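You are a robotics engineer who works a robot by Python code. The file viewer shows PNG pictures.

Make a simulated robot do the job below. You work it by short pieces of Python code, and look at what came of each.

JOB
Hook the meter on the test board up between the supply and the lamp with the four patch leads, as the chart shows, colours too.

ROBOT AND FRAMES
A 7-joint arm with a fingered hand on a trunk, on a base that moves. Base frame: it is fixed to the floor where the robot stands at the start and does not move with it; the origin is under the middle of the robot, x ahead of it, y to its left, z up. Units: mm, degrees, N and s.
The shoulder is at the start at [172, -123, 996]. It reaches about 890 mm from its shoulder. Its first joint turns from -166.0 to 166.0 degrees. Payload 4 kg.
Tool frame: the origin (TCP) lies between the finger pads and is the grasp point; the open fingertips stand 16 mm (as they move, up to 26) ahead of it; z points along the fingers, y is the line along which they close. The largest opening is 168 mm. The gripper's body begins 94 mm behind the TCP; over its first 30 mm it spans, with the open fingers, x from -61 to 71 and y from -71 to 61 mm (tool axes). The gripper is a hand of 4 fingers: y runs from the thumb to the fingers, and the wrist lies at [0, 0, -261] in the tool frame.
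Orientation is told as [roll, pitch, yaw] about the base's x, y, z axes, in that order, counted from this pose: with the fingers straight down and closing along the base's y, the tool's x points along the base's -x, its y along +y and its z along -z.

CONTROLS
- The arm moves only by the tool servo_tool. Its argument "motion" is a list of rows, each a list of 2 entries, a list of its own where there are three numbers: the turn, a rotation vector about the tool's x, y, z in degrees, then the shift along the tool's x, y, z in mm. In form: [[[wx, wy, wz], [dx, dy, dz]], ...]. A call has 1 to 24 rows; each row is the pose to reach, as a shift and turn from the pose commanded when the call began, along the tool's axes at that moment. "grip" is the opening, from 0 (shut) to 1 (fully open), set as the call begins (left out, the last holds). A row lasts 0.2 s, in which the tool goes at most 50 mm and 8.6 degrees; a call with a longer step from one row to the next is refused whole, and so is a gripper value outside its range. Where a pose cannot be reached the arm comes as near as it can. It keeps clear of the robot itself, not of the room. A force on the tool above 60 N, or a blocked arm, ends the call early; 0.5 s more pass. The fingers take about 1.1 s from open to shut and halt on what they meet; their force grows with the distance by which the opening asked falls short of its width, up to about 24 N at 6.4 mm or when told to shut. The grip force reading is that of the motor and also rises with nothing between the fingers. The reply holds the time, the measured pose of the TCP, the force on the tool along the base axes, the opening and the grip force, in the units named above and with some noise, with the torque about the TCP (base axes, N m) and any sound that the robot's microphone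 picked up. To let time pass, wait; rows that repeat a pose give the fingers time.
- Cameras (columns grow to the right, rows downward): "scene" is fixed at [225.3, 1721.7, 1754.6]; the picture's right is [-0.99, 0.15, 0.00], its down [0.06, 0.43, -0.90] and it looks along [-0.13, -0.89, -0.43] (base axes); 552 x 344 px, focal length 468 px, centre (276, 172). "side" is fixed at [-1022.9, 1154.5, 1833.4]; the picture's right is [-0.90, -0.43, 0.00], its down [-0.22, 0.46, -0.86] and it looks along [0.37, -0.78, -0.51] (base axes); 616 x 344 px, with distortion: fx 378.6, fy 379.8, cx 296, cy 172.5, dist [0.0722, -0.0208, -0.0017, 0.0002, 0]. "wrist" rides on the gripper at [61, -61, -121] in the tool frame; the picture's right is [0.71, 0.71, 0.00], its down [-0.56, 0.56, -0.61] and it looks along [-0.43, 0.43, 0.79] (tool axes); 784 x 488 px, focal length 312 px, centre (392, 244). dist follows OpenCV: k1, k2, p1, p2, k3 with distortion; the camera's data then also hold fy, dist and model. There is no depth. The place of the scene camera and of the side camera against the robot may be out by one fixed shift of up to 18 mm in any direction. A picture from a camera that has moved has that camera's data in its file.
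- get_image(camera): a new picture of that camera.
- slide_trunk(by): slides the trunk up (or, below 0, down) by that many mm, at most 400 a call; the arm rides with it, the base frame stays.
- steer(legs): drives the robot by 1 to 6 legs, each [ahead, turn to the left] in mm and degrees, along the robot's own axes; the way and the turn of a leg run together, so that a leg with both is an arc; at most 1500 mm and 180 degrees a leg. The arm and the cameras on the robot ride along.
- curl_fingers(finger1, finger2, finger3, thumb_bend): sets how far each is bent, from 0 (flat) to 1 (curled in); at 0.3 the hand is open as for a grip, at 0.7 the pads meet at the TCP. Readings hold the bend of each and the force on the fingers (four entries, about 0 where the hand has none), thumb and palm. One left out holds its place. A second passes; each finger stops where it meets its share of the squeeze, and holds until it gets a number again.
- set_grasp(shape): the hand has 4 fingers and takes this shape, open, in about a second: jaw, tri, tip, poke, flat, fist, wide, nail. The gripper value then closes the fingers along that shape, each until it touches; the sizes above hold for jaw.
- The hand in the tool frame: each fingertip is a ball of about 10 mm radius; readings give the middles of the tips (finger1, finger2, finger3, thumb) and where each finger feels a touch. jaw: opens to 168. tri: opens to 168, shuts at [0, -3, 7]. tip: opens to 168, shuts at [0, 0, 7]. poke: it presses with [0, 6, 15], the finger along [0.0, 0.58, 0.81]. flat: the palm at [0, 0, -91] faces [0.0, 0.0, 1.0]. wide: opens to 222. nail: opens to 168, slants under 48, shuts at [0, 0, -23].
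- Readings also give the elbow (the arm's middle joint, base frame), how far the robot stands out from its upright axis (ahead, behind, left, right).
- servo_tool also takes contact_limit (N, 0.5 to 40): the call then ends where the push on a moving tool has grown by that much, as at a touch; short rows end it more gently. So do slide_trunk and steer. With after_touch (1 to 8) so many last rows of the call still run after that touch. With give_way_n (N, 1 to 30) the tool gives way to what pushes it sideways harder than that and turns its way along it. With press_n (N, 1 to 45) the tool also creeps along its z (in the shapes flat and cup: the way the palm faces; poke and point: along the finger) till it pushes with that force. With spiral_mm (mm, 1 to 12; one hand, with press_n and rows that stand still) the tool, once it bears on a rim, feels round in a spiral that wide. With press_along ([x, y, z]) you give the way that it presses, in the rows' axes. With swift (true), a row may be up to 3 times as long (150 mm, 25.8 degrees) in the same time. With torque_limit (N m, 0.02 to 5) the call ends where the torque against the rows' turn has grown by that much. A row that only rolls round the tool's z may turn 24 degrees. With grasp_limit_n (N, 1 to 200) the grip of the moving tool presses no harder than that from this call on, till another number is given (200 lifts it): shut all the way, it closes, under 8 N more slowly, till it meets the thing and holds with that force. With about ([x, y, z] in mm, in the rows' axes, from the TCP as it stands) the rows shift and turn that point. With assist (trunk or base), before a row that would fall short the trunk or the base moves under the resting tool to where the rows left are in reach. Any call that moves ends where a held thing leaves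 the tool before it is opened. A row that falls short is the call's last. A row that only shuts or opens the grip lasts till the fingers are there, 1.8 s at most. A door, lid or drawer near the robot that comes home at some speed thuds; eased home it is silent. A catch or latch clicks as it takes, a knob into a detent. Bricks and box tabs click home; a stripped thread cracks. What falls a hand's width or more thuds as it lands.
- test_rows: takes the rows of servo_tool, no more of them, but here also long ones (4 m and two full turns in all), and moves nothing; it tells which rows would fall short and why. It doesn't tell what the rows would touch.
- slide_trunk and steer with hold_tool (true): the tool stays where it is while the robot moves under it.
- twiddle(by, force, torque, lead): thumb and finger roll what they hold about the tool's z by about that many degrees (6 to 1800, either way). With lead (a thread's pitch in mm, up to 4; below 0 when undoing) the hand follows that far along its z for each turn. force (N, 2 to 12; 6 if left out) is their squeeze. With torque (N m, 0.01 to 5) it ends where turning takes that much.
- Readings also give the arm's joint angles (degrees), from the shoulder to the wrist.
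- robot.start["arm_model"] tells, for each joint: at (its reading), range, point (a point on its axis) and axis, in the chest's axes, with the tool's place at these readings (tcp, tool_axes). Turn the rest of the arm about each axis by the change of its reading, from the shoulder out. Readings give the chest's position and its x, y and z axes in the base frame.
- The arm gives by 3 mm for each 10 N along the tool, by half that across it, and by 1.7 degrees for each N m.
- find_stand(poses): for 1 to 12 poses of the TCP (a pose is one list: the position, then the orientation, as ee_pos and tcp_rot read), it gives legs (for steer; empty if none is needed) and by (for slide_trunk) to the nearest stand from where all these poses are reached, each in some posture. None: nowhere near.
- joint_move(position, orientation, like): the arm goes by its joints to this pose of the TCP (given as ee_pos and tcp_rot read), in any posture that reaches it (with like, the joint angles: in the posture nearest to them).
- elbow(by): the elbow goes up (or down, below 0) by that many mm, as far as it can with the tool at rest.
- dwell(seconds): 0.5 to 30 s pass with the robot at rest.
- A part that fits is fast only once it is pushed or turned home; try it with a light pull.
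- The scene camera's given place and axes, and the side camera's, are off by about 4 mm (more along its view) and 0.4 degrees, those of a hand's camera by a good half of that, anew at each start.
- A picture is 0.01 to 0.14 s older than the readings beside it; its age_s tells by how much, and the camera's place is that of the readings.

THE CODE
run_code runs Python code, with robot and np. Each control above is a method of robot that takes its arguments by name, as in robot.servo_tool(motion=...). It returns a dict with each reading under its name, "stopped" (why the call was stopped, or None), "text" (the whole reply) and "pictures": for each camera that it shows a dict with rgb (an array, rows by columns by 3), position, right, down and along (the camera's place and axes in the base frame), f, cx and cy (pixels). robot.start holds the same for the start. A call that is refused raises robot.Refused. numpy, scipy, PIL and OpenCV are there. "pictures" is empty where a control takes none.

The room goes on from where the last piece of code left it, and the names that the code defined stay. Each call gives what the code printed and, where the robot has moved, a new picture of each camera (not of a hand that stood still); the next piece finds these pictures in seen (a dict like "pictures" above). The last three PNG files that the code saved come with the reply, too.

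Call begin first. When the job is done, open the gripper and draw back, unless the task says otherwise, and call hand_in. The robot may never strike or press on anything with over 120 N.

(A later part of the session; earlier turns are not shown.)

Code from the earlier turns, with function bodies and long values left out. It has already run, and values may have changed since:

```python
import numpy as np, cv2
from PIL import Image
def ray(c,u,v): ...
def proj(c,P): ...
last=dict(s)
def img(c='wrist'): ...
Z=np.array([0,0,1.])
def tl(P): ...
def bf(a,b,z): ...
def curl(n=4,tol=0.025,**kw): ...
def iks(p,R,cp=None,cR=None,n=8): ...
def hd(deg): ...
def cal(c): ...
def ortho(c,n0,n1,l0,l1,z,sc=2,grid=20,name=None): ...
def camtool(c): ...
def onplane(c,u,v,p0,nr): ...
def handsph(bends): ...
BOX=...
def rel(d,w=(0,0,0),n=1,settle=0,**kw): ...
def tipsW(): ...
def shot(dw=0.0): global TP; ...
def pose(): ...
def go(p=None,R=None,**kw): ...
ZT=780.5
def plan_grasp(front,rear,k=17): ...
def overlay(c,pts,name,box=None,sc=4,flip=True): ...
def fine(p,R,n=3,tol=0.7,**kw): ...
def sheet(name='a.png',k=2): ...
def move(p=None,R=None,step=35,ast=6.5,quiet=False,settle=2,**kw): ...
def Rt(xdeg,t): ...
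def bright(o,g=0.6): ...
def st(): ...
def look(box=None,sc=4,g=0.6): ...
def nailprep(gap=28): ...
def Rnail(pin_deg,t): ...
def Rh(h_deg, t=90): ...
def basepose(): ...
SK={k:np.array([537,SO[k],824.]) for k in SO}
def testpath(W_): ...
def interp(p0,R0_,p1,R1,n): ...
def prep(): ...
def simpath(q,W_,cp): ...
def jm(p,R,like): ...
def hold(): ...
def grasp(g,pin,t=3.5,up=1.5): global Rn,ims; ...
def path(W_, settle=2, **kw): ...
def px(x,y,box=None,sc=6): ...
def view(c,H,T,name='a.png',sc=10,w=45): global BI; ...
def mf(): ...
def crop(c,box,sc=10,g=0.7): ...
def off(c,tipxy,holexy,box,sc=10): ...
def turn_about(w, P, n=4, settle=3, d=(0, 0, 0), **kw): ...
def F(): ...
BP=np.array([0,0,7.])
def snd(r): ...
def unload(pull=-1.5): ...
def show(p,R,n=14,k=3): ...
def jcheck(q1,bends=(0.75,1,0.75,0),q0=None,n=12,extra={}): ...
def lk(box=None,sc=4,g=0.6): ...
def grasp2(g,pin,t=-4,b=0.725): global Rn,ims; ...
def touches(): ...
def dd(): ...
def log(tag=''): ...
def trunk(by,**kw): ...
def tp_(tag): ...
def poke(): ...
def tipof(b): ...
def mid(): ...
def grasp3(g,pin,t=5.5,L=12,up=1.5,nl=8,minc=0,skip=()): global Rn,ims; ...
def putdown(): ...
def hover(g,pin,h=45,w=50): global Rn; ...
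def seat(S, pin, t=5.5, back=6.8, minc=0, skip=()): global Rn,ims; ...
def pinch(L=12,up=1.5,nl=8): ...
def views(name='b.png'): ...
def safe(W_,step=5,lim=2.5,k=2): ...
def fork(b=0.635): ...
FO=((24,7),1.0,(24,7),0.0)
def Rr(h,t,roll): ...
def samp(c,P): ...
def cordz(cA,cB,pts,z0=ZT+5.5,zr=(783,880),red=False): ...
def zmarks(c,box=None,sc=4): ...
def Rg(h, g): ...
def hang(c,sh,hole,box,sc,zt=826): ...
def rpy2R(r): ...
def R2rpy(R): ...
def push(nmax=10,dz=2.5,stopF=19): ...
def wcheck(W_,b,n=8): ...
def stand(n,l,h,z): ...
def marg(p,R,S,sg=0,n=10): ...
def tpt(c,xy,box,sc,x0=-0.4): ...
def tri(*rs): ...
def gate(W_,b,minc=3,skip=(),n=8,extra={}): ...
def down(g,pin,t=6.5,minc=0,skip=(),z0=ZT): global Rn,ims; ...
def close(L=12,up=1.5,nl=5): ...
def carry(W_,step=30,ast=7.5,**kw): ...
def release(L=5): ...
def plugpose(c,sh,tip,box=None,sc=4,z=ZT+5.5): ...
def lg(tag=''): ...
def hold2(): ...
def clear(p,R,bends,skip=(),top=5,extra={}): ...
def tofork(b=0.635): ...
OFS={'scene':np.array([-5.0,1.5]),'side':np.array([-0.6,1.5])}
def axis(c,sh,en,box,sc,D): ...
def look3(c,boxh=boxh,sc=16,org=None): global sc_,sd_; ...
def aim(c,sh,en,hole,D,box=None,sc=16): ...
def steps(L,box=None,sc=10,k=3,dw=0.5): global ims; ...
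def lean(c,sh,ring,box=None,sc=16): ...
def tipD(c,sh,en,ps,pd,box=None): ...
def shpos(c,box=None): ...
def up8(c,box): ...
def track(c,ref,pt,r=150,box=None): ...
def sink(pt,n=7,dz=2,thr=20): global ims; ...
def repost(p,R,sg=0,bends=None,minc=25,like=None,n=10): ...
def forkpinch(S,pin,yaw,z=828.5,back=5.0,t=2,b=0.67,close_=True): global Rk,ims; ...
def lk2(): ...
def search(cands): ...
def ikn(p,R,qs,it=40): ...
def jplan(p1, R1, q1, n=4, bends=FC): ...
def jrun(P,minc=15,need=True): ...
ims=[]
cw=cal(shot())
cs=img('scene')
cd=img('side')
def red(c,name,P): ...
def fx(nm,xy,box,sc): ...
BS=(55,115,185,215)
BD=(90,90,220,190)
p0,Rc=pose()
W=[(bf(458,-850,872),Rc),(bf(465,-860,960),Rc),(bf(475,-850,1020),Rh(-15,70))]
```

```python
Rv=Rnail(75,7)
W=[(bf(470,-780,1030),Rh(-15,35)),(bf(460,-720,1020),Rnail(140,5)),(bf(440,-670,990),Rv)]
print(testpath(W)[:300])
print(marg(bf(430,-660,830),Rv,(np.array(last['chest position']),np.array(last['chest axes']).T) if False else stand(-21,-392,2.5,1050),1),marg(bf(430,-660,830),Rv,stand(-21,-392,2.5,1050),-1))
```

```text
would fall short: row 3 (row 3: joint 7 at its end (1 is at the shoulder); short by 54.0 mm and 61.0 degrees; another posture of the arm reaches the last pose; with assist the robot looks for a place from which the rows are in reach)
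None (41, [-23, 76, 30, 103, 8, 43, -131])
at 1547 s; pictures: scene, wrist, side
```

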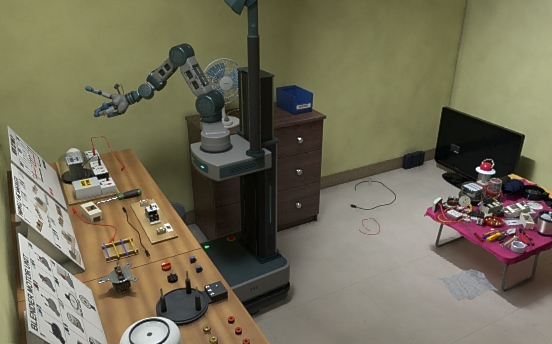

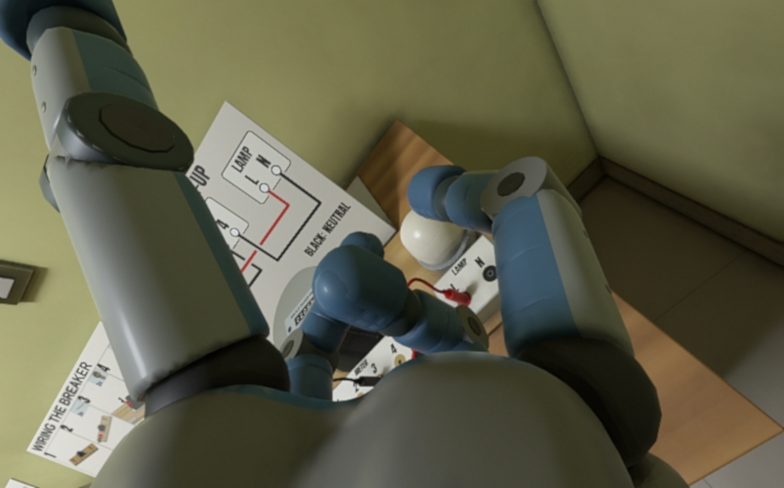

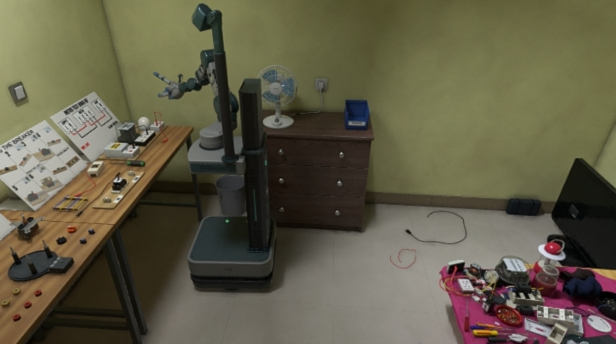

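```python
Rv=Rh(-10,15)
W=[(bf(470,-780,1030),Rh(-10,45)),(bf(450,-700,1000),Rv),(bf(440,-650,960),Rv)]
BOX['archR']=(420,545,-810,-700,780,925)
gate(W,FO)
cA=path(W);Image.fromarray(cA['rgb']).save('a.png')
W=[(bf(470,-590,950),Rh(-10,25))];gate(W,FO)
cB=path(W);Image.fromarray(cB['rgb']).save('b.png')
```

```text
(67.2, 'archR', 'f2dist1.0') (58.2, 'archR', 'f1tip') (28.4, 'archR', 'f1tip') every row is in reach
at [ 439.15 -650.09  961.75] err [-0.85 -0.09  1.75] 0.3 q [ 69. -46.  -3. 126.  -4.  42. 173.] hold 0.0 chest 1074.6
(34.0, 'archR', 'f1tip') every row is in reach
at [ 473.36 -590.52  948.37] err [ 3.36 -0.52 -1.63] 0.3 q [ 44. -21. -15. 144.  -5.  27. 173.] hold 0.0 chest 1074.6
at 1553 s; pictures: scene, wrist, side, a.png, b.png
```

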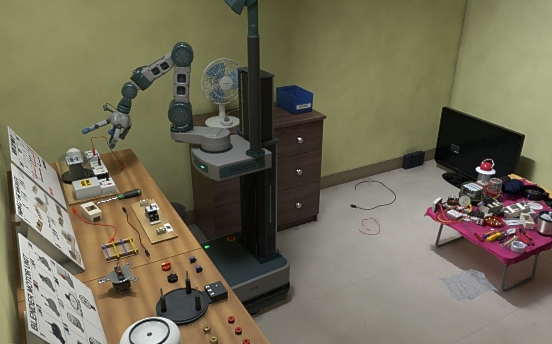

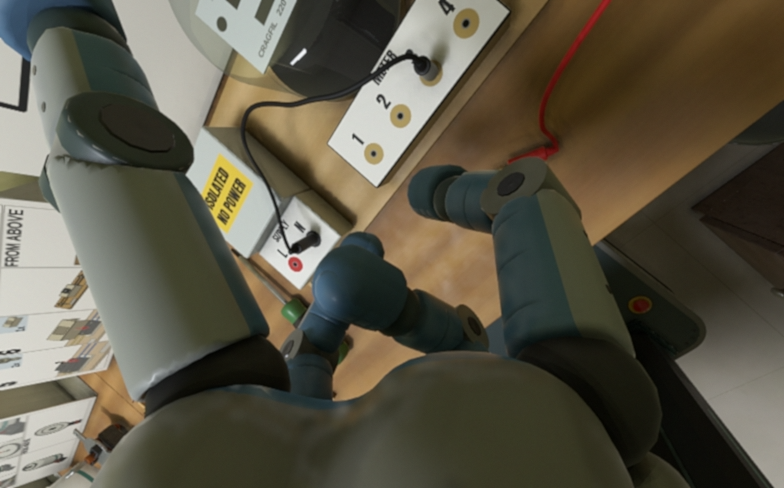

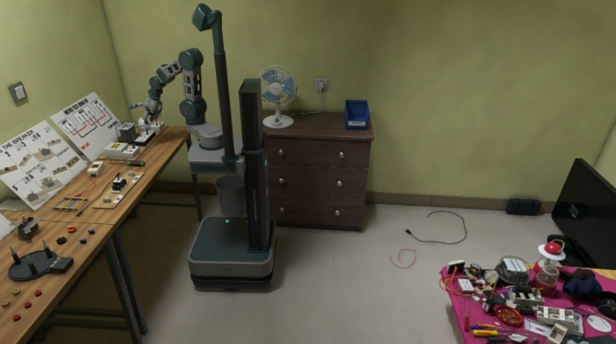

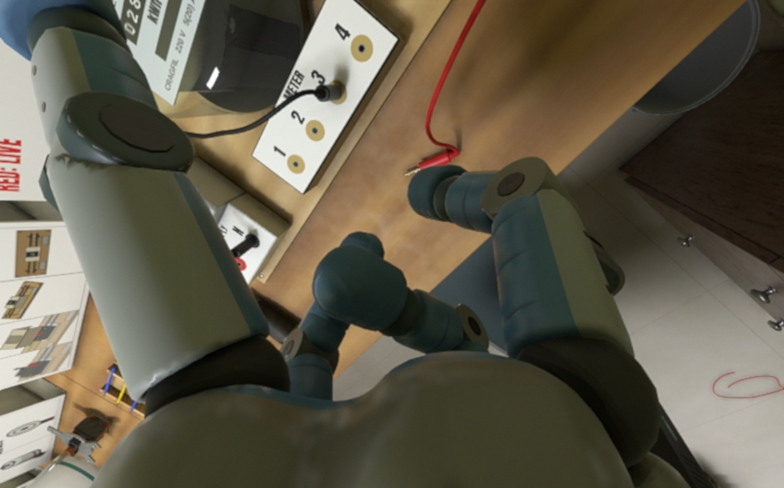

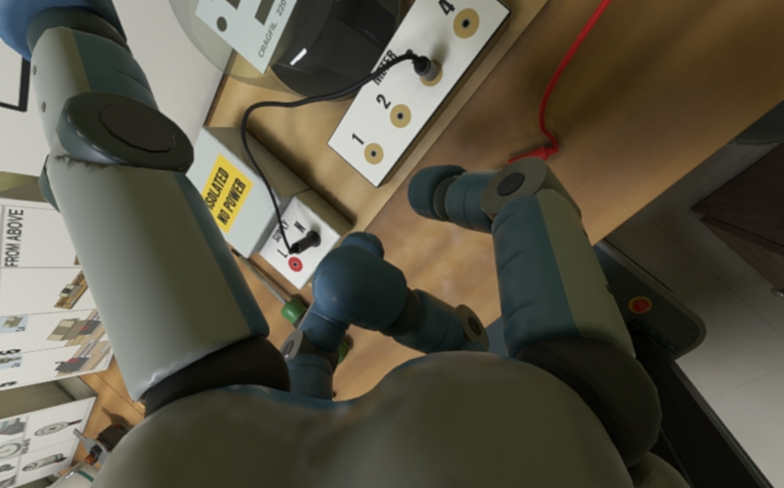

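```python
W=[(bf(440,-600,960),Rh(-10,15)),(bf(375,-650,950),Rh(-15,20))];print(testpath(W)[:200])
gate(W,FO);cC=path(W);Image.fromarray(cC['rgb']).save('b.png')
oa=ortho(cA,380,540,-780,-590,786,sc=4);ob=ortho(cC,380,540,-780,-590,786,sc=4)
Image.fromarray(bright(np.hstack([oa,ob]),0.8)).save('a.png')
```

```text
every row is in reach
(67.9, 'pM3', 'f1tip') (44.5, 'archR', 'f1tip') every row is in reach
at [ 372.58 -652.23  949.89] err [-2.42 -2.23 -0.11] 0.4 q [ 65. -33. -21. 147.  -6.  35. 169.] hold 0.0 chest 1074.1
at 1555 s; pictures: scene, wrist, side, b.png, a.png
```

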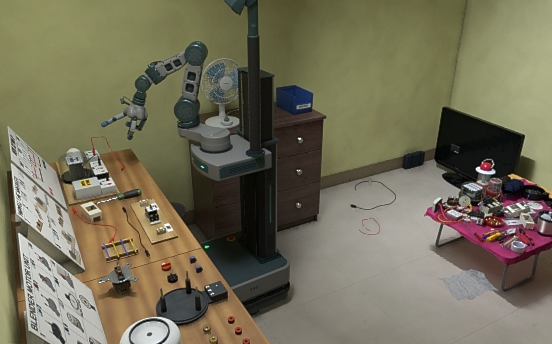

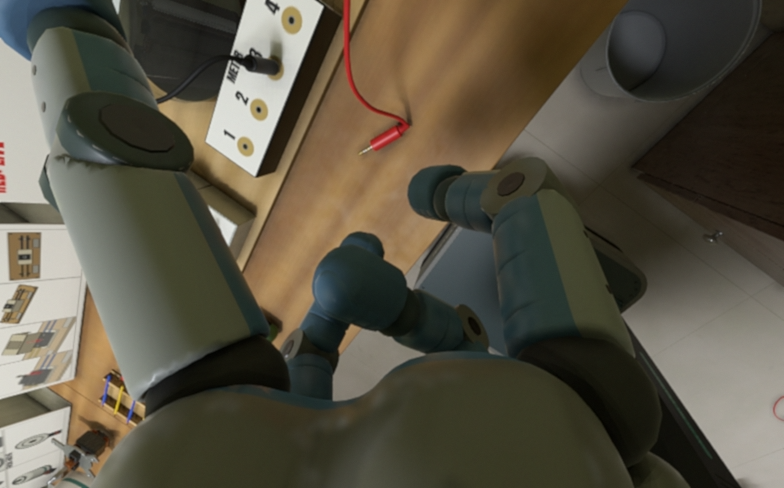

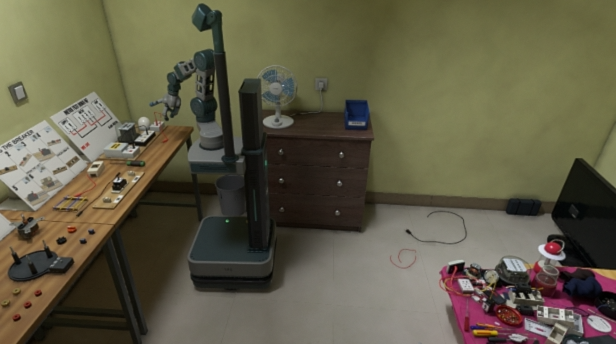

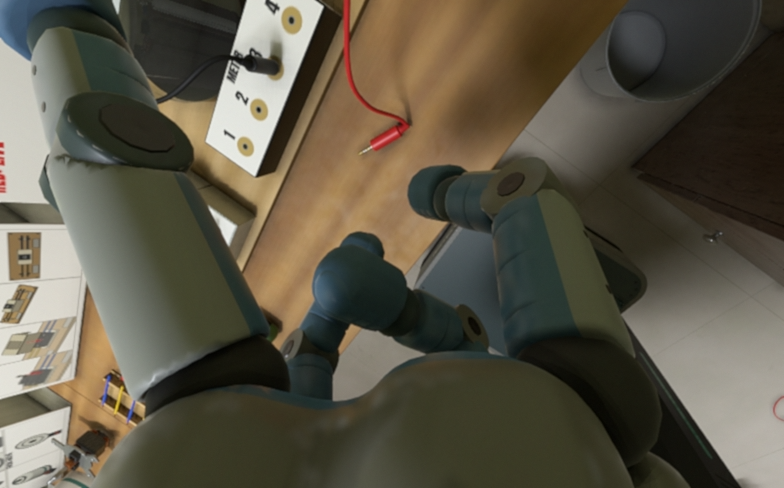

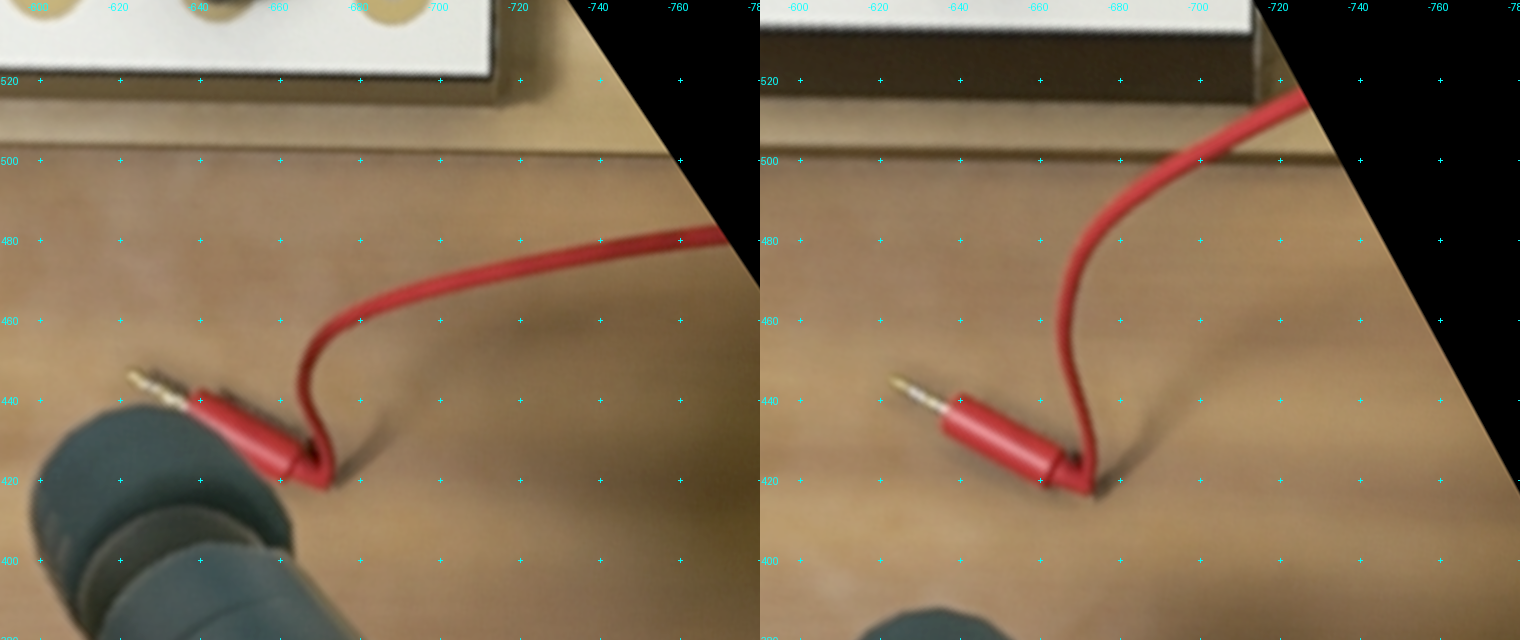

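```python
print([(b,np.round(tipof(b),1).tolist()) for b in (0.0,0.2,0.3,0.4,0.45,0.5,0.55,0.6,0.65,0.7,0.8,0.9,1.0)])
BOX.pop('archR',None)
import time;t0=time.time()
for h in(-45,-30,-15,0,15):
  for t in (45,):
    R=Rh(h,t);p=SK['M2']+35*Z-R@BP
    b=((13,7),(27,11),(13,7),0.0)
    print(h,t,clear(p,R,b,top=2),[marg(p,R,stand(-21,-392,2.5,1070),sg,n=6) for sg in(1,-1)])
print(time.time()-t0)
```

```text
[(0.0, [124.0, -13.0]), (0.2, [105.7, -1.0]), (0.3, [93.5, 7.0]), (0.4, [72.6, 7.0]), (0.45, [62.2, 7.0]), (0.5, [51.7, 7.0]), (0.55, [40.7, 7.0]), (0.6, [29.7, 7.0]), (0.65, [20.2, 7.0]), (0.7, [9.0, 7.0]), (0.8, [-8.0, -7.0]), (0.9, [-21.0, -28.0]), (1.0, [-22.4, -52.5])]
-45 45 [(74.1, 'table', 'f2tip'), (78.7, 'table', 'f3tip')] [None, None]
-30 45 [(76.0, 'table', 'f2tip'), (80.0, 'table', 'f3tip')] [(3, [132, -85, 18, 144, -11, -26, 164]), None]
-15 45 [(77.2, 'table', 'f2tip'), (81.6, 'table', 'f3tip')] [(5, [128, -64, 21, 142, -32, -15, 134]), None]
0 45 [(77.7, 'table', 'f2tip'), (83.4, 'table', 'f1tip')] [(22, [32, 89, 32, 125, -50, 36, 87]), None]
15 45 [(77.2, 'table', 'f2tip'), (81.6, 'table', 'f1tip')] [(31, [35, 82, 38, 114, -53, 47, 85]), None]
1.3469340801239014
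at 1555 s; pictures: none, as the robot has not moved
```

```python
for h in(-60,-45,-30,-15,0,15):
  for t in (40,55):
    R=Rh(h,t);p=bf(*SK['M2'])+35*Z-R@BP
    b=((13,7),(24 if t==40 else 32,7),(13,7),0.0)
    print(h,t,clear(p,R,b,top=3),[marg(p,R,stand(-21,-392,2.5,1070),sg,n=8) for sg in(1,-1)])
```

```text
-60 40 [(1.0, 'meter', 'f3dist0.8'), (9.5, 'metT', 'f2tip'), (14.7, 'pM3', 'f1tip')] [None, (26, [62, -79, 30, 121, 41, 16, -117])]
-60 55 [(-1.3, 'metT', 'f2tip'), (6.4, 'meter', 'f3dist0.8'), (14.7, 'pM3', 'f1tip')] [None, (21, [-42, 67, 36, 126, 34, -26, -140])]
-45 40 [(9.5, 'metT', 'f2tip'), (11.8, 'pM3', 'f1tip'), (13.3, 'meter', 'f3dist0.6')] [None, (3, [-13, 49, 17, 139, 8, -15, -169])]
-45 55 [(-1.3, 'metT', 'f2tip'), (11.8, 'pM3', 'f1tip'), (17.0, 'meter', 'f3dist0.4')] [None, (14, [65, -91, 37, 133, 52, -7, -108])]
-30 40 [(7.7, 'pM3', 'f1dist0.2'), (9.5, 'metT', 'f2tip'), (19.9, 'meter', 'f3tip')] [(11, [-30, 84, 24, 128, -14, -9, 161]), (19, [78, -85, 24, 128, 24, -5, -145])]
-30 55 [(-1.3, 'metT', 'f2tip'), (9.1, 'pM3', 'f1dist0.2'), (19.9, 'meter', 'f3tip')] [(11, [-31, 94, 32, 136, -30, -35, 144]), (12, [79, -97, 34, 135, 44, -24, -124])]
-15 40 [(2.4, 'pM3', 'f1dist0.4'), (9.5, 'metT', 'f2tip'), (23.0, 'meter', 'f3tip')] [(18, [-20, 84, 24, 129, -28, -3, 140]), (4, [88, -84, 24, 126, 9, -10, -168])]
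-15 55 [(-1.3, 'metT', 'f2tip'), (3.9, 'pM3', 'f1dist0.2'), (23.0, 'meter', 'f3tip')] [(14, [-23, 99, 36, 133, -47, -18, 119]), (11, [87, -89, 30, 136, 21, -38, -155])]
0 40 [(-5.3, 'pM3', 'f1dist0.4'), (9.5, 'metT', 'f2tip'), (26.4, 'meter', 'f1tip')] [(21, [-10, 80, 26, 126, -37, 7, 124]), None]
0 55 [(-2.4, 'pM3', 'f1dist0.4'), (-1.3, 'metT', 'f2tip'), (26.4, 'meter', 'f1tip')] [(17, [-10, 91, 38, 130, -54, -2, 106]), None]
15 40 [(-10.7, 'pM3', 'f1dist0.6'), (9.5, 'metT', 'f2tip'), (23.0, 'meter', 'f1tip')] [(25, [0, 72, 29, 122, -42, 18, 113]), None]
15 55 [(-10.4, 'pM3', 'f1dist0.4'), (-1.3, 'metT', 'f2tip'), (23.0, 'meter', 'f1tip')] [(26, [-5, 88, 43, 118, -58, 15, 103]), None]
at 1555 s; pictures: none, as the robot has not moved
```

```python
BOX['archR']=(445,545,-810,-700,800,928)
W=[(bf(400,-560,1020),Rh(-10,15))];gate(W,FO);path(W)
curl(thumb_bend=0.4,tol=0.01)
PB=((21,7),1.0,(21,7),(72.6,7))
Rq=Rnail(70,-30);TT=np.array([0,-72.6,7.])
for P in (bf(457,-650,792),bf(420,-629,792),bf(380,-655,792)):
    print(clear(P-Rq@TT,Rq,PB,top=4),marg(P-Rq@TT,Rq,stand(-21,-392,2.5,1050),-1))
c=repost(bf(420,-560,1000),Rq,-1,bends=PB)
```

```text
(74.3, 'archR', 'f1tip') every row is in reach
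at [ 400.9  -556.38 1020.43] err [0.9  3.62 0.43] 0.6 q [ 36.  -9. -35. 140.  -6.  60. 173.] hold 0.0 chest 1074.8
fingers gap 60.6 bend [0.64, 1.0, 0.64, 0.4] tips [[21.3, 0.1, 7.0], [0.3, -23.7, -51.9], [-22.1, -0.1, 5.4], [-0.6, -72.2, 6.9]] gf 0.1 [0.0, 0.1, 0.1, 0.0, 0.1, 0.0]
[(-11.4, 'archR', 'palm'), (-0.8, 'pM3', 'f3prox'), (2.0, 'table', 'f4tip'), (6.5, 'metT', 'f3tip')] (43, [85, -51, 38, 99, -41, 41, -73])
[(2.0, 'table', 'f4tip'), (10.9, 'table', 'f4dist0.2'), (12.0, 'archR', 'palm'), (19.9, 'table', 'f4dist0.4')] (43, [-15, 86, 39, 98, -41, 60, -105])
[(2.0, 'table', 'f4tip'), (10.9, 'table', 'f4dist0.2'), (19.7, 'archR', 'palm'), (19.9, 'table', 'f4dist0.4')] (45, [-8, 85, 36, 102, -37, 61, -114])
[ 43.  13.   1. 123. -59.  61. -73.] ((88.4, 'archR', 'f4dist0.4'), np.float64(1.0), [420.0, -560.0, 1000.0])
jm [ 419.83 -560.6   998.08] [ 45.  11.   2. 122. -59.  61. -72.] None [123.4, -375.8, 1074.0]
at 1564 s; pictures: scene, wrist, side
```

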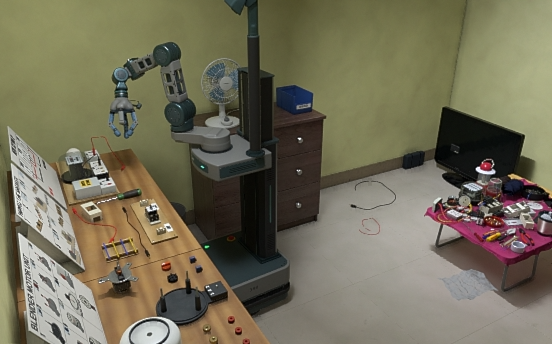

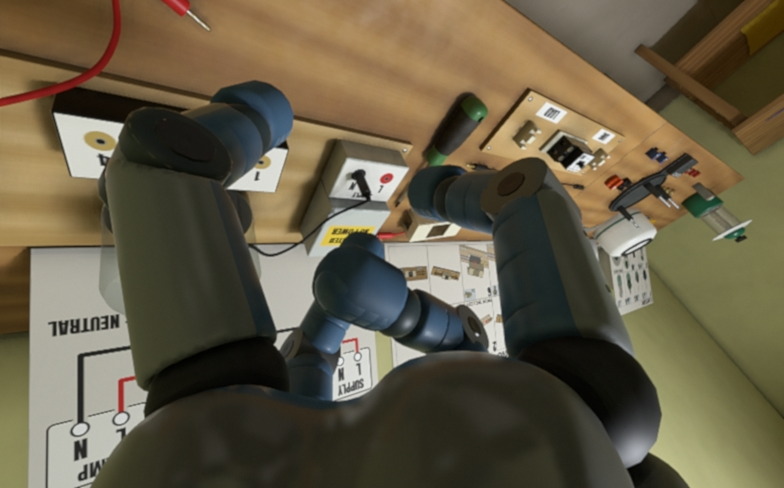

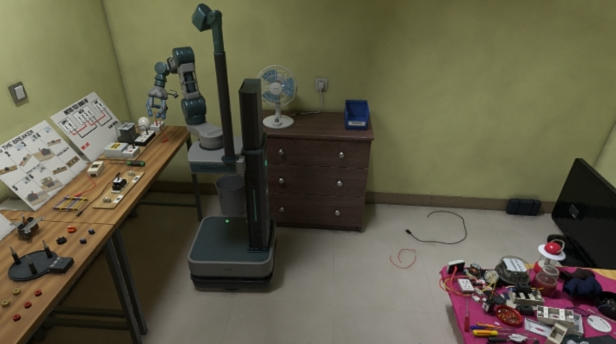

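```python
cD=shot()
CR=cordz(cA,cC,[(430,-670.5),(443,-666),(455,-670),(462,-681),(468,-700),(474,-720),(478,-740),(481,-765)],zr=(783,930),red=True)
CORD=np.vstack([bf(420,-672,786),CR,bf(500,-785,925),bf(530,-800,915),bf(531,-800,863)])
def cclear(p,R,b,C=None):
    C=CORD if C is None else C
    D=np.vstack([C[i]+(C[i+1]-C[i])*f for i in range(len(C)-1) for f in np.linspace(0,1,6)])
    S,nm=handsph(b);X=np.array(p)+S[:,:3]@R.T;d=np.linalg.norm(X[:,None]-D[None],axis=2).min(1)-S[:,3]-2;i=d.argmin();return round(d[i],1),nm[i]
BOX.pop('archR')
for yh in(80,100,110):
  for t in(-10,-20,-30):
    R=Rnail(yh,t);p=bf(457,-649,792)-R@TT
    print(yh,t,clear(p,R,PB,top=3,skip=('table',)),cclear(p,R,PB),marg(p,R,stand(-21,-392,2.5,1050),-1,n=5))
```

```text
(430, -670.5) [ 439.4 -686.1  894. ] -53
(443, -666) [ 445.3 -673.9  836. ] -49
(455, -670) [ 455.4 -678.8  846.5] -54
(462, -681) [ 460.8 -689.2  860.5] -59
(468, -700) [ 465.  -704.3  873.5] -59
(474, -720) [ 468.8 -718.6  882. ] -61
(478, -740) [ 475.2 -736.7  828.5] 0
(481, -765) [ 481.  -765.1  785.5] 0
80 -10 [(-0.8, 'metT', 'f3dist0.6'), (10.6, 'board', 'f3tip'), (19.9, 'pM3', 'palm')] (np.float64(-1.4), 'f4dist1.0') (35, [-7, 58, 28, 112, -11, 45, -120])
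80 -20 [(5.8, 'metT', 'f3dist0.4'), (15.6, 'pM3', 'f3prox'), (21.4, 'board', 'f3tip')] (np.float64(-11.6), 'f4dist1.0') (51, [88, -64, 38, 96, -29, 46, -80])
80 -30 [(6.8, 'pM3', 'f3prox'), (13.0, 'metT', 'f3dist0.2'), (32.3, 'board', 'f3tip')] (np.float64(-10.9), 'f4prox') (44, [5, 58, 38, 100, -40, 60, -109])
100 -10 [(16.2, 'metT', 'f3dist0.8'), (29.5, 'board', 'f3dist0.2'), (35.1, 'pM3', 'palm')] (np.float64(-0.5), 'f4dist1.0') (23, [53, -29, 21, 124, -11, 40, -115])
100 -20 [(21.8, 'metT', 'f3dist0.6'), (22.6, 'pM3', 'palm'), (36.1, 'board', 'f4tip')] (np.float64(-8.2), 'f4dist1.0') (52, [87, -63, 39, 95, -29, 54, -99])
100 -30 [(17.0, 'pM3', 'palm'), (27.1, 'metT', 'f3dist0.6'), (35.9, 'board', 'f4dist0.2')] (np.float64(-12.6), 'f4prox') (45, [10, 48, 38, 99, -33, 68, -127])
110 -10 [(26.7, 'metT', 'f3dist1.0'), (36.1, 'board', 'f4tip'), (40.3, 'pM3', 'palm')] (np.float64(1.1), 'f4dist1.0') (41, [83, -67, 31, 106, -12, 47, -115])
110 -20 [(26.9, 'pM3', 'palm'), (30.4, 'metT', 'f3dist0.8'), (35.7, 'board', 'f4dist0.2')] (np.float64(-4.1), 'f4dist1.0') (53, [87, -64, 39, 94, -29, 57, -108])
110 -30 [(16.2, 'pM3', 'palm'), (34.1, 'metT', 'f3dist0.6'), (34.8, 'board', 'f4dist0.2')] (np.float64(-7.0), 'f4prox') (41, [45, -2, 34, 106, -33, 63, -124])
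at 1564 s; pictures: none, as the robot has not moved
```

```python
P1=cordz(cC,cD,[(428,-672.5),(440,-669.5),(452,-666.5),(465,-666.5),(478,-671),(488,-681),(497,-695),(505,-708),(514,-725)],zr=(783,930),red=True)
P2=cordz(cC,cB,[(428,-672.5),(440,-669.5),(452,-666.5),(465,-666.5),(478,-671),(488,-681),(497,-695),(505,-708),(514,-725)],zr=(783,930),red=True)
Image.fromarray(bright(ortho(cD,400,480,-700,-600,786,sc=8),0.8)).save('a.png')
```

```text
(428, -672.5) [ 408.1 -688.5  898. ] -5
(440, -669.5) [ 433.  -674.4  818. ] -15
(452, -666.5) [ 442.2 -672.7  824. ] -42
(465, -666.5) [ 449.7 -674.8  837. ] -43
(478, -671) [ 430.8 -691.3  923.5] -47
(488, -681) [ 443.8 -694.4  903.5] -45
(497, -695) [ 451.7 -702.6  897.5] -47
(505, -708) [ 458.7 -710.7  893. ] -49
(514, -725) [ 480.5 -722.7  858.5] 0
(428, -672.5) [ 426.4 -673.8  795. ] -29
(440, -669.5) [ 434.3 -673.5  812. ] -30
(452, -666.5) [ 442.  -672.8  825. ] -29
(465, -666.5) [ 449.4 -674.9  838. ] -31
(478, -671) [ 456.  -680.4  850. ] -33
(488, -681) [ 460.9 -689.2  858. ] -36
(497, -695) [ 464.5 -700.4  866. ] -41
(505, -708) [ 466.7 -710.2  874.5] -45
(514, -725) [ 468.9 -722.   883.5] -50
at 1564 s; pictures: a.png
```

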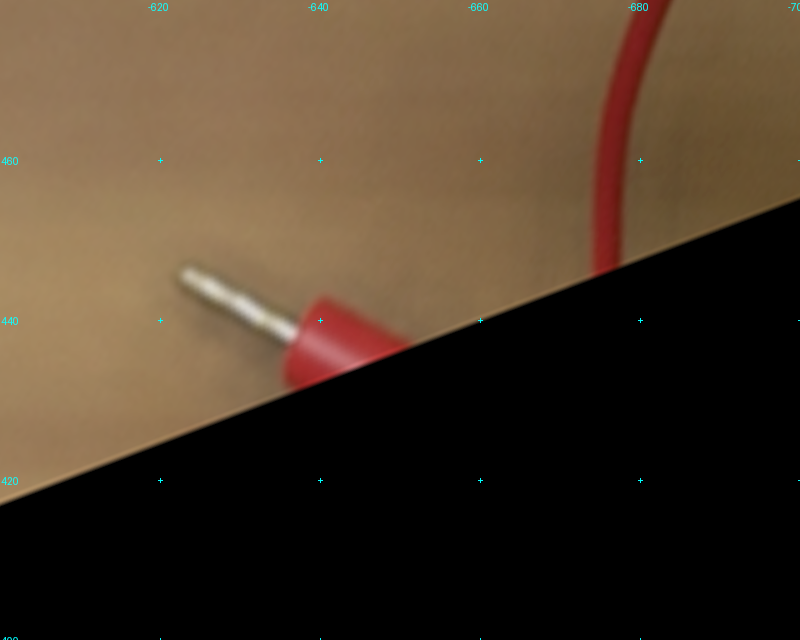

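```python
CORD=np.vstack([bf(420,-672.5,786),P2[:-1],bf(468.8,-720,882),bf(478,-755,905),bf(500,-785,925),bf(530,-800,915),bf(531,-800,863)])
pin=61.5;SH=bf(423,-663.5,786)
Rl=Rnail(pin+180,3)
def lever_pose(SH,pin,back=6.5,h=13.2): 
    R=Rnail(pin+180,3);G=SH-back*hd(pin);G[2]=ZT+h;return G-R@np.array([0,0,6.3]),R
pl,Rl=lever_pose(SH,pin)
print([round(tl(pl+Rl@np.array(v))[2]-ZT,1) for v in([0,0,6.3],[0,-47.5,7])])
for f2 in(1.0,0.0):
  for a in(21,30):
    b=((a,7),f2,(a,7),(47.5,7));print('f2',f2,'a',a)
    for du,dz in[(0,0),(0,8),(15,8),(30,8),(45,8),(45,50),(45,100),(45,150)]:
        p=pl+du*hd(pin)+dz*Z;print('  ',du,dz,cclear(p,Rl,b),clear(p,Rl,b,top=1,skip=('table',)))
print(marg(pl,Rl,stand(-21,-392,2.5,1050),0))
```

```text
[np.float64(13.2), np.float64(15.0)]
f2 1.0 a 21
   0 0 (np.float64(-12.2), 'f1prox') [(17.3, 'pM3', 'cam')]
   0 8 (np.float64(-16.5), 'f1prox') [(23.7, 'pM3', 'cam')]
   15 8 (np.float64(-5.1), 'f1prox') [(22.3, 'pM3', 'cam')]
   30 8 (np.float64(8.1), 'f1prox') [(26.1, 'pM3', 'cam')]
   45 8 (np.float64(13.4), 'f2dist1.0') [(22.9, 'metT', 'f1dist0.8')]
   45 50 (np.float64(25.0), 'f1dist0.2') [(26.3, 'pM3', 'f1dist1.0')]
   45 100 (np.float64(47.4), 'f1tip') [(40.3, 'pM3', 'f1dist0.8')]
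   45 150 (np.float64(86.0), 'f1tip') [(68.1, 'pM3', 'f1dist0.2')]
f2 1.0 a 30
   0 0 (np.float64(-13.4), 'f1prox') [(17.3, 'pM3', 'cam')]
   0 8 (np.float64(-14.1), 'f1prox') [(23.7, 'pM3', 'cam')]
   15 8 (np.float64(-2.4), 'f1prox') [(22.3, 'pM3', 'cam')]
   30 8 (np.float64(10.1), 'f1prox') [(24.6, 'metT', 'f1dist0.8')]
   45 8 (np.float64(13.4), 'f2dist1.0') [(18.5, 'metT', 'f1dist0.8')]
   45 50 (np.float64(24.4), 'f1tip') [(20.7, 'pM3', 'f1dist1.0')]
   45 100 (np.float64(45.3), 'f1tip') [(36.0, 'pM3', 'f1dist0.8')]
   45 150 (np.float64(83.2), 'f1tip') [(61.3, 'pM3', 'f1tip')]
f2 0.0 a 21
   0 0 (np.float64(-12.2), 'f1prox') [(17.3, 'pM3', 'cam')]
   0 8 (np.float64(-16.5), 'f1prox') [(23.7, 'pM3', 'cam')]
   15 8 (np.float64(-5.1), 'f1prox') [(22.3, 'pM3', 'cam')]
   30 8 (np.float64(8.1), 'f1prox') [(26.1, 'pM3', 'cam')]
   45 8 (np.float64(21.7), 'f1prox') [(22.9, 'metT', 'f1dist0.8')]
   45 50 (np.float64(25.0), 'f1dist0.2') [(26.3, 'pM3', 'f1dist1.0')]
   45 100 (np.float64(47.4), 'f1tip') [(40.3, 'pM3', 'f1dist0.8')]
   45 150 (np.float64(86.0), 'f1tip') [(68.1, 'pM3', 'f1dist0.2')]
f2 0.0 a 30
   0 0 (np.float64(-13.4), 'f1prox') [(17.3, 'pM3', 'cam')]
   0 8 (np.float64(-14.1), 'f1prox') [(23.7, 'pM3', 'cam')]
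   15 8 (np.float64(-2.4), 'f1prox') [(22.3, 'pM3', 'cam')]
   30 8 (np.float64(10.1), 'f1prox') [(24.6, 'metT', 'f1dist0.8')]
   45 8 (np.float64(23.7), 'f1prox') [(18.5, 'metT', 'f1dist0.8')]
   45 50 (np.float64(24.4), 'f1tip') [(20.7, 'pM3', 'f1dist1.0')]
   45 100 (np.float64(45.3), 'f1tip') [(36.0, 'pM3', 'f1dist0.8')]
   45 150 (np.float64(83.2), 'f1tip') [(61.3, 'pM3', 'f1tip')]
(44, [-14, 75, 34, 103, -4, 44, 62])
at 1564 s; pictures: none, as the robot has not moved
```

```python
curl(thumb_bend=0.515,finger1=0.62,finger3=0.62,tol=0.008)
LB=((25,7),1.0,(25,7),(47.5,7))
u=hd(pin)
W=[(bf(430,-590,1000),Rnail(20,-10)),(bf(440,-610,1000),Rnail(-50,0)),(pl+45*u+190*Z,Rl),(pl+45*u+50*Z,Rl)]
gate(W,LB);c=path(W);st()
Image.fromarray(c['rgb']).save('a.png')
```

```text
fingers gap 40.9 bend [0.62, 1.0, 0.62, 0.51] tips [[25.4, 0.1, 6.9], [0.3, -23.7, -51.9], [-25.8, -0.6, 5.7], [0.1, -49.4, 7.1]] gf 0.1 [0.0, 0.0, 0.0, 0.1, 0.0, 0.0]
(119.3, 'pM3', 'f3tip') (113.7, 'pM3', 'f1tip') (91.5, 'pM3', 'f1tip') (23.7, 'pM3', 'f1dist1.0') would fall short: row 3, 4 (row 3: joint 5, 7 at its end (1 is at the shoulder); short by 2.0 mm and 6.0 degrees; another posture of the arm reaches the last pose; with assist the robot looks for a place from which the rows are in reach)
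Traceback (most recent call last):
  File "code241", line 5, in <module>
    gate(W,LB);c=path(W);st()
    ~~~~^^^^^^
  File "code162", line 15, in gate
    t=testpath(W_);print(t[:330]);assert ok and t.startswith('every row'),'gate'
                                         ^^^^^^^^^^^^^^^^^^^^^^^^^^^^^^^^
AssertionError: gate
at 1565 s; pictures: scene, wrist, side
```

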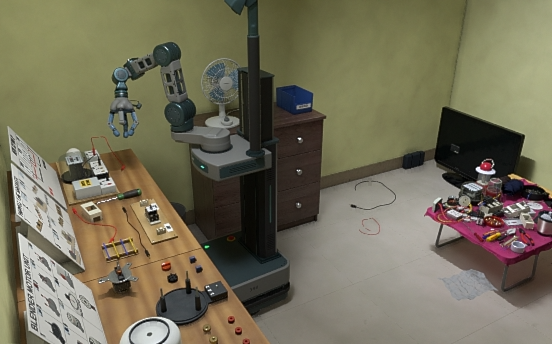

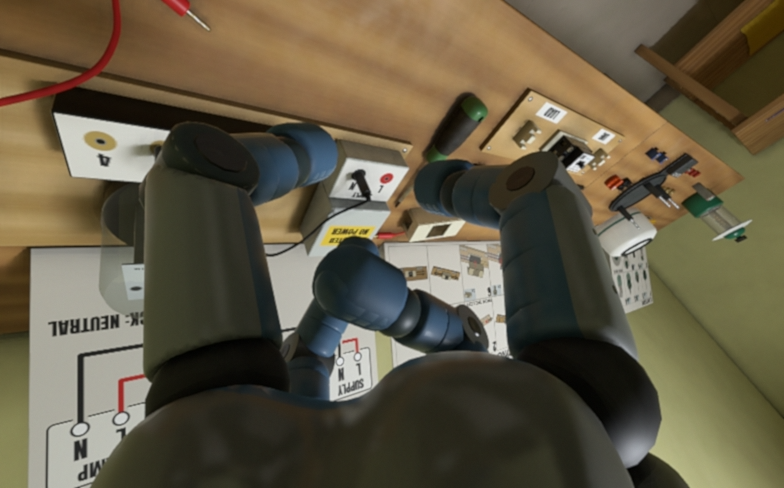

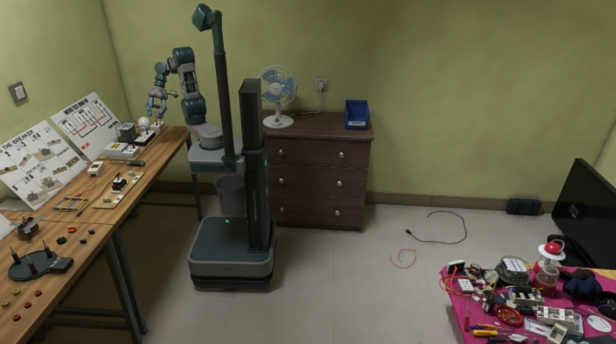

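```python
S0=stand(-21,-392,2.5,1060)
def lst(p,R,S=S0,n=10):
    out=[]
    for m,q in iks(p,R,*S,n=n):
        if all(np.abs(q-o).max()>25 for o in out):out.append(q);print('   ',round(m),q.round().astype(int))
print('lever');lst(pl,Rl)
for h in(-45,-30,-15):
  for t in(40,55):
    R=Rnail(h,-t);p=bf(*SK['M2'])+35*Z-R@BP
    print(h,t,clear(p,R,((13,7),1.0,(13,7),(24 if t==40 else 32,7)),top=3));lst(p,R,n=5)
```

```text
lever
    49 [-20  81  39  98  -4  45  62]
    34 [ 81 -57  30 113  -4  36  99]
    29 [  8  49  27 118  -3  36  66]
-45 40 [(9.5, 'metT', 'f4tip'), (11.8, 'pM3', 'f3tip'), (13.3, 'meter', 'f1dist0.6')]
    27 [-43  86  26 120   3  -6   4]
    23 [ 72 -86  25 124  35   7  50]
-45 55 [(-1.3, 'metT', 'f4tip'), (11.8, 'pM3', 'f3tip'), (17.0, 'meter', 'f1dist0.4')]
    23 [-52  94  33 124   5 -32   6]
-30 40 [(7.7, 'pM3', 'f3dist0.2'), (9.5, 'metT', 'f4tip'), (19.9, 'meter', 'f1tip')]
    23 [-35  90  24 124 -14  -6 -19]
    20 [ 80 -87  23 127  24  -3  34]
-30 55 [(-1.3, 'metT', 'f4tip'), (9.1, 'pM3', 'f3dist0.2'), (19.9, 'meter', 'f1tip')]
    18 [-42 102  32 129 -26 -30 -31]
    11 [ 78 -96  32 136  43 -23  55]
-15 40 [(2.4, 'pM3', 'f3dist0.4'), (9.5, 'metT', 'f4tip'), (23.0, 'meter', 'f1tip')]
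    23 [-26  90  25 124 -28   1 -39]
    20 [ 87 -84  22 127   9  -8  12]
-15 55 [(-1.3, 'metT', 'f4tip'), (3.9, 'pM3', 'f3dist0.2'), (23.0, 'meter', 'f1tip')]
    16 [-26 101  34 131 -46 -16 -58]
    15 [ 94 -96  30 132  19 -34  22]
at 1565 s; pictures: none, as the robot has not moved
```

```python
p1=pl+45*u+200*Z
q,e=ikn(p1,Rl,np.array([75,-40,15,125,-4,40,100.]));print(q.round(),e,jcheck(q,LB))
assert e<2 and jcheck(q,LB)[0][0]>40
jm(p1,Rl,q)
W=[(pl+45*u+50*Z,Rl)];gate(W,LB);c=path(W);st()
```

```text
[ 64. -42.   4. 108.  -8.  68. 106.] 3.0176705110102046e-13 ((96.6, 'pM3', 'f1tip'), np.float64(0.92), [440.0, -629.0, 996.0])
jm [ 440.13 -632.36  998.74] [ 60. -36.   2. 110.  -8.  67. 104.] None [123.4, -375.8, 1074.3]
(23.7, 'pM3', 'f1dist1.0') every row is in reach
at [ 442.88 -629.54  850.84] err [1.67 0.41 0.85] 0.1 q [ 61. -39.  19. 122.  -4.  39. 101.] hold 0.0 chest 1074.6
  tips [[25.4, 0.1, 6.9], [0.3, -23.7, -51.9], [-25.8, -0.6, 5.7], [0.1, -49.4, 7.1]] ff [0.0, 0.1, 0.0, 0.1, 0.0] gf 0.0 F [0.0, 0.4, 0.1] [0.17, -0.08, -0.58] 
  touch
at 1571 s; pictures: scene, wrist, side
```

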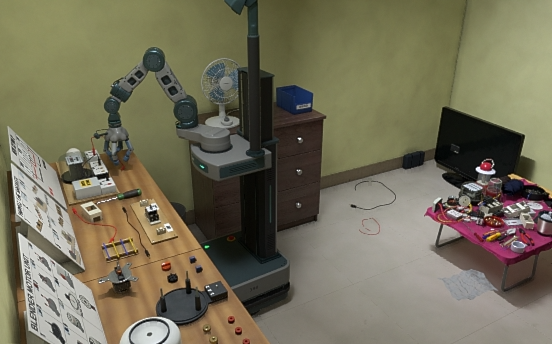

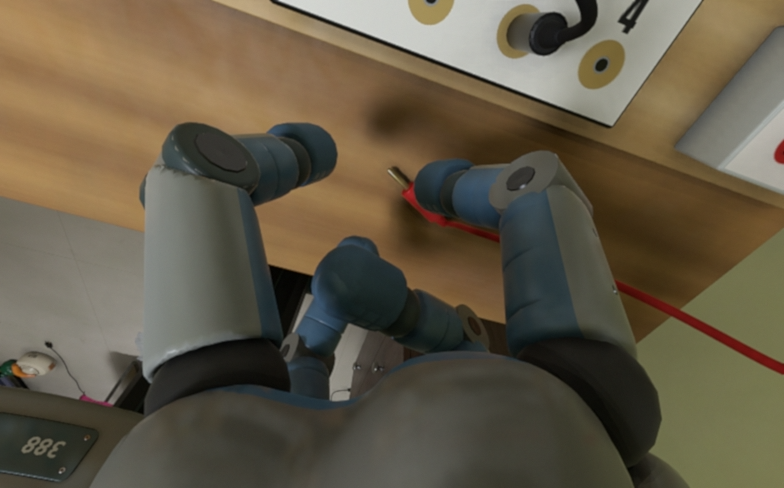

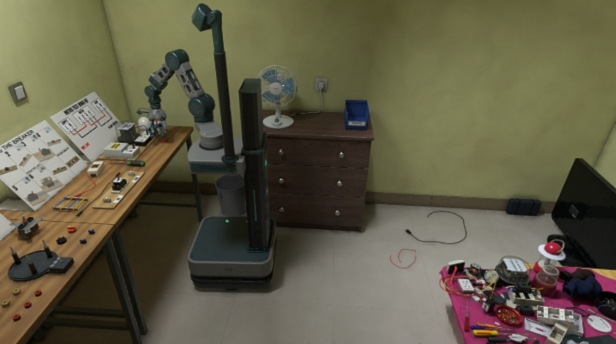

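```python
BL=(270,100,490,290);ims=[]
W=[(pl+40*u+9*Z,Rl),(pl+20*u+9*Z,Rl),(pl+8*u+9*Z,Rl),(pl+9*Z,Rl)];gate(W,LB)
for w in W:
    c=path([w],step=8,settle=3);print(F());ims.append(crop(c,BL,3,0.6))
    if np.linalg.norm(F())>2:break
sheet();Image.fromarray(crop(c,BL,5,0.6)).save('b.png')
```

```text
(12.0, 'table', 'f1tip') (12.0, 'table', 'f1tip') (12.0, 'table', 'f1tip') (12.0, 'table', 'f1tip') every row is in reach
at [ 437.2  -634.26  809.14] err [-1.62  0.09  0.15] 0.3 q [ 61. -38.  26. 123.  -4.  31. 100.] hold 0.0 chest 1074.7
[ 0.2 -0.  -0.2]
at [ 429.83 -651.03  808.29] err [ 0.55  0.9  -0.7 ] 0.4 q [ 63. -37.  26. 123.  -4.  31.  97.] hold 0.0 chest 1074.6
[-0.2 -0.2 -0. ]
at [ 424.38 -663.34  809.31] err [ 0.83 -0.87  0.31] 0.5 q [ 64. -36.  26. 123.  -3.  31.  96.] hold 0.0 chest 1074.7
[ 0.4 -0.5  0.1]
at [ 419.02 -668.5   809.98] err [-0.73  1.01  0.99] 0.2 q [ 68. -40.  27. 121.  -4.  32.  96.] hold 0.0 chest 1076.4
[-0.1  0.1  0.4]
at 1576 s; pictures: scene, wrist, side, a.png, b.png
```

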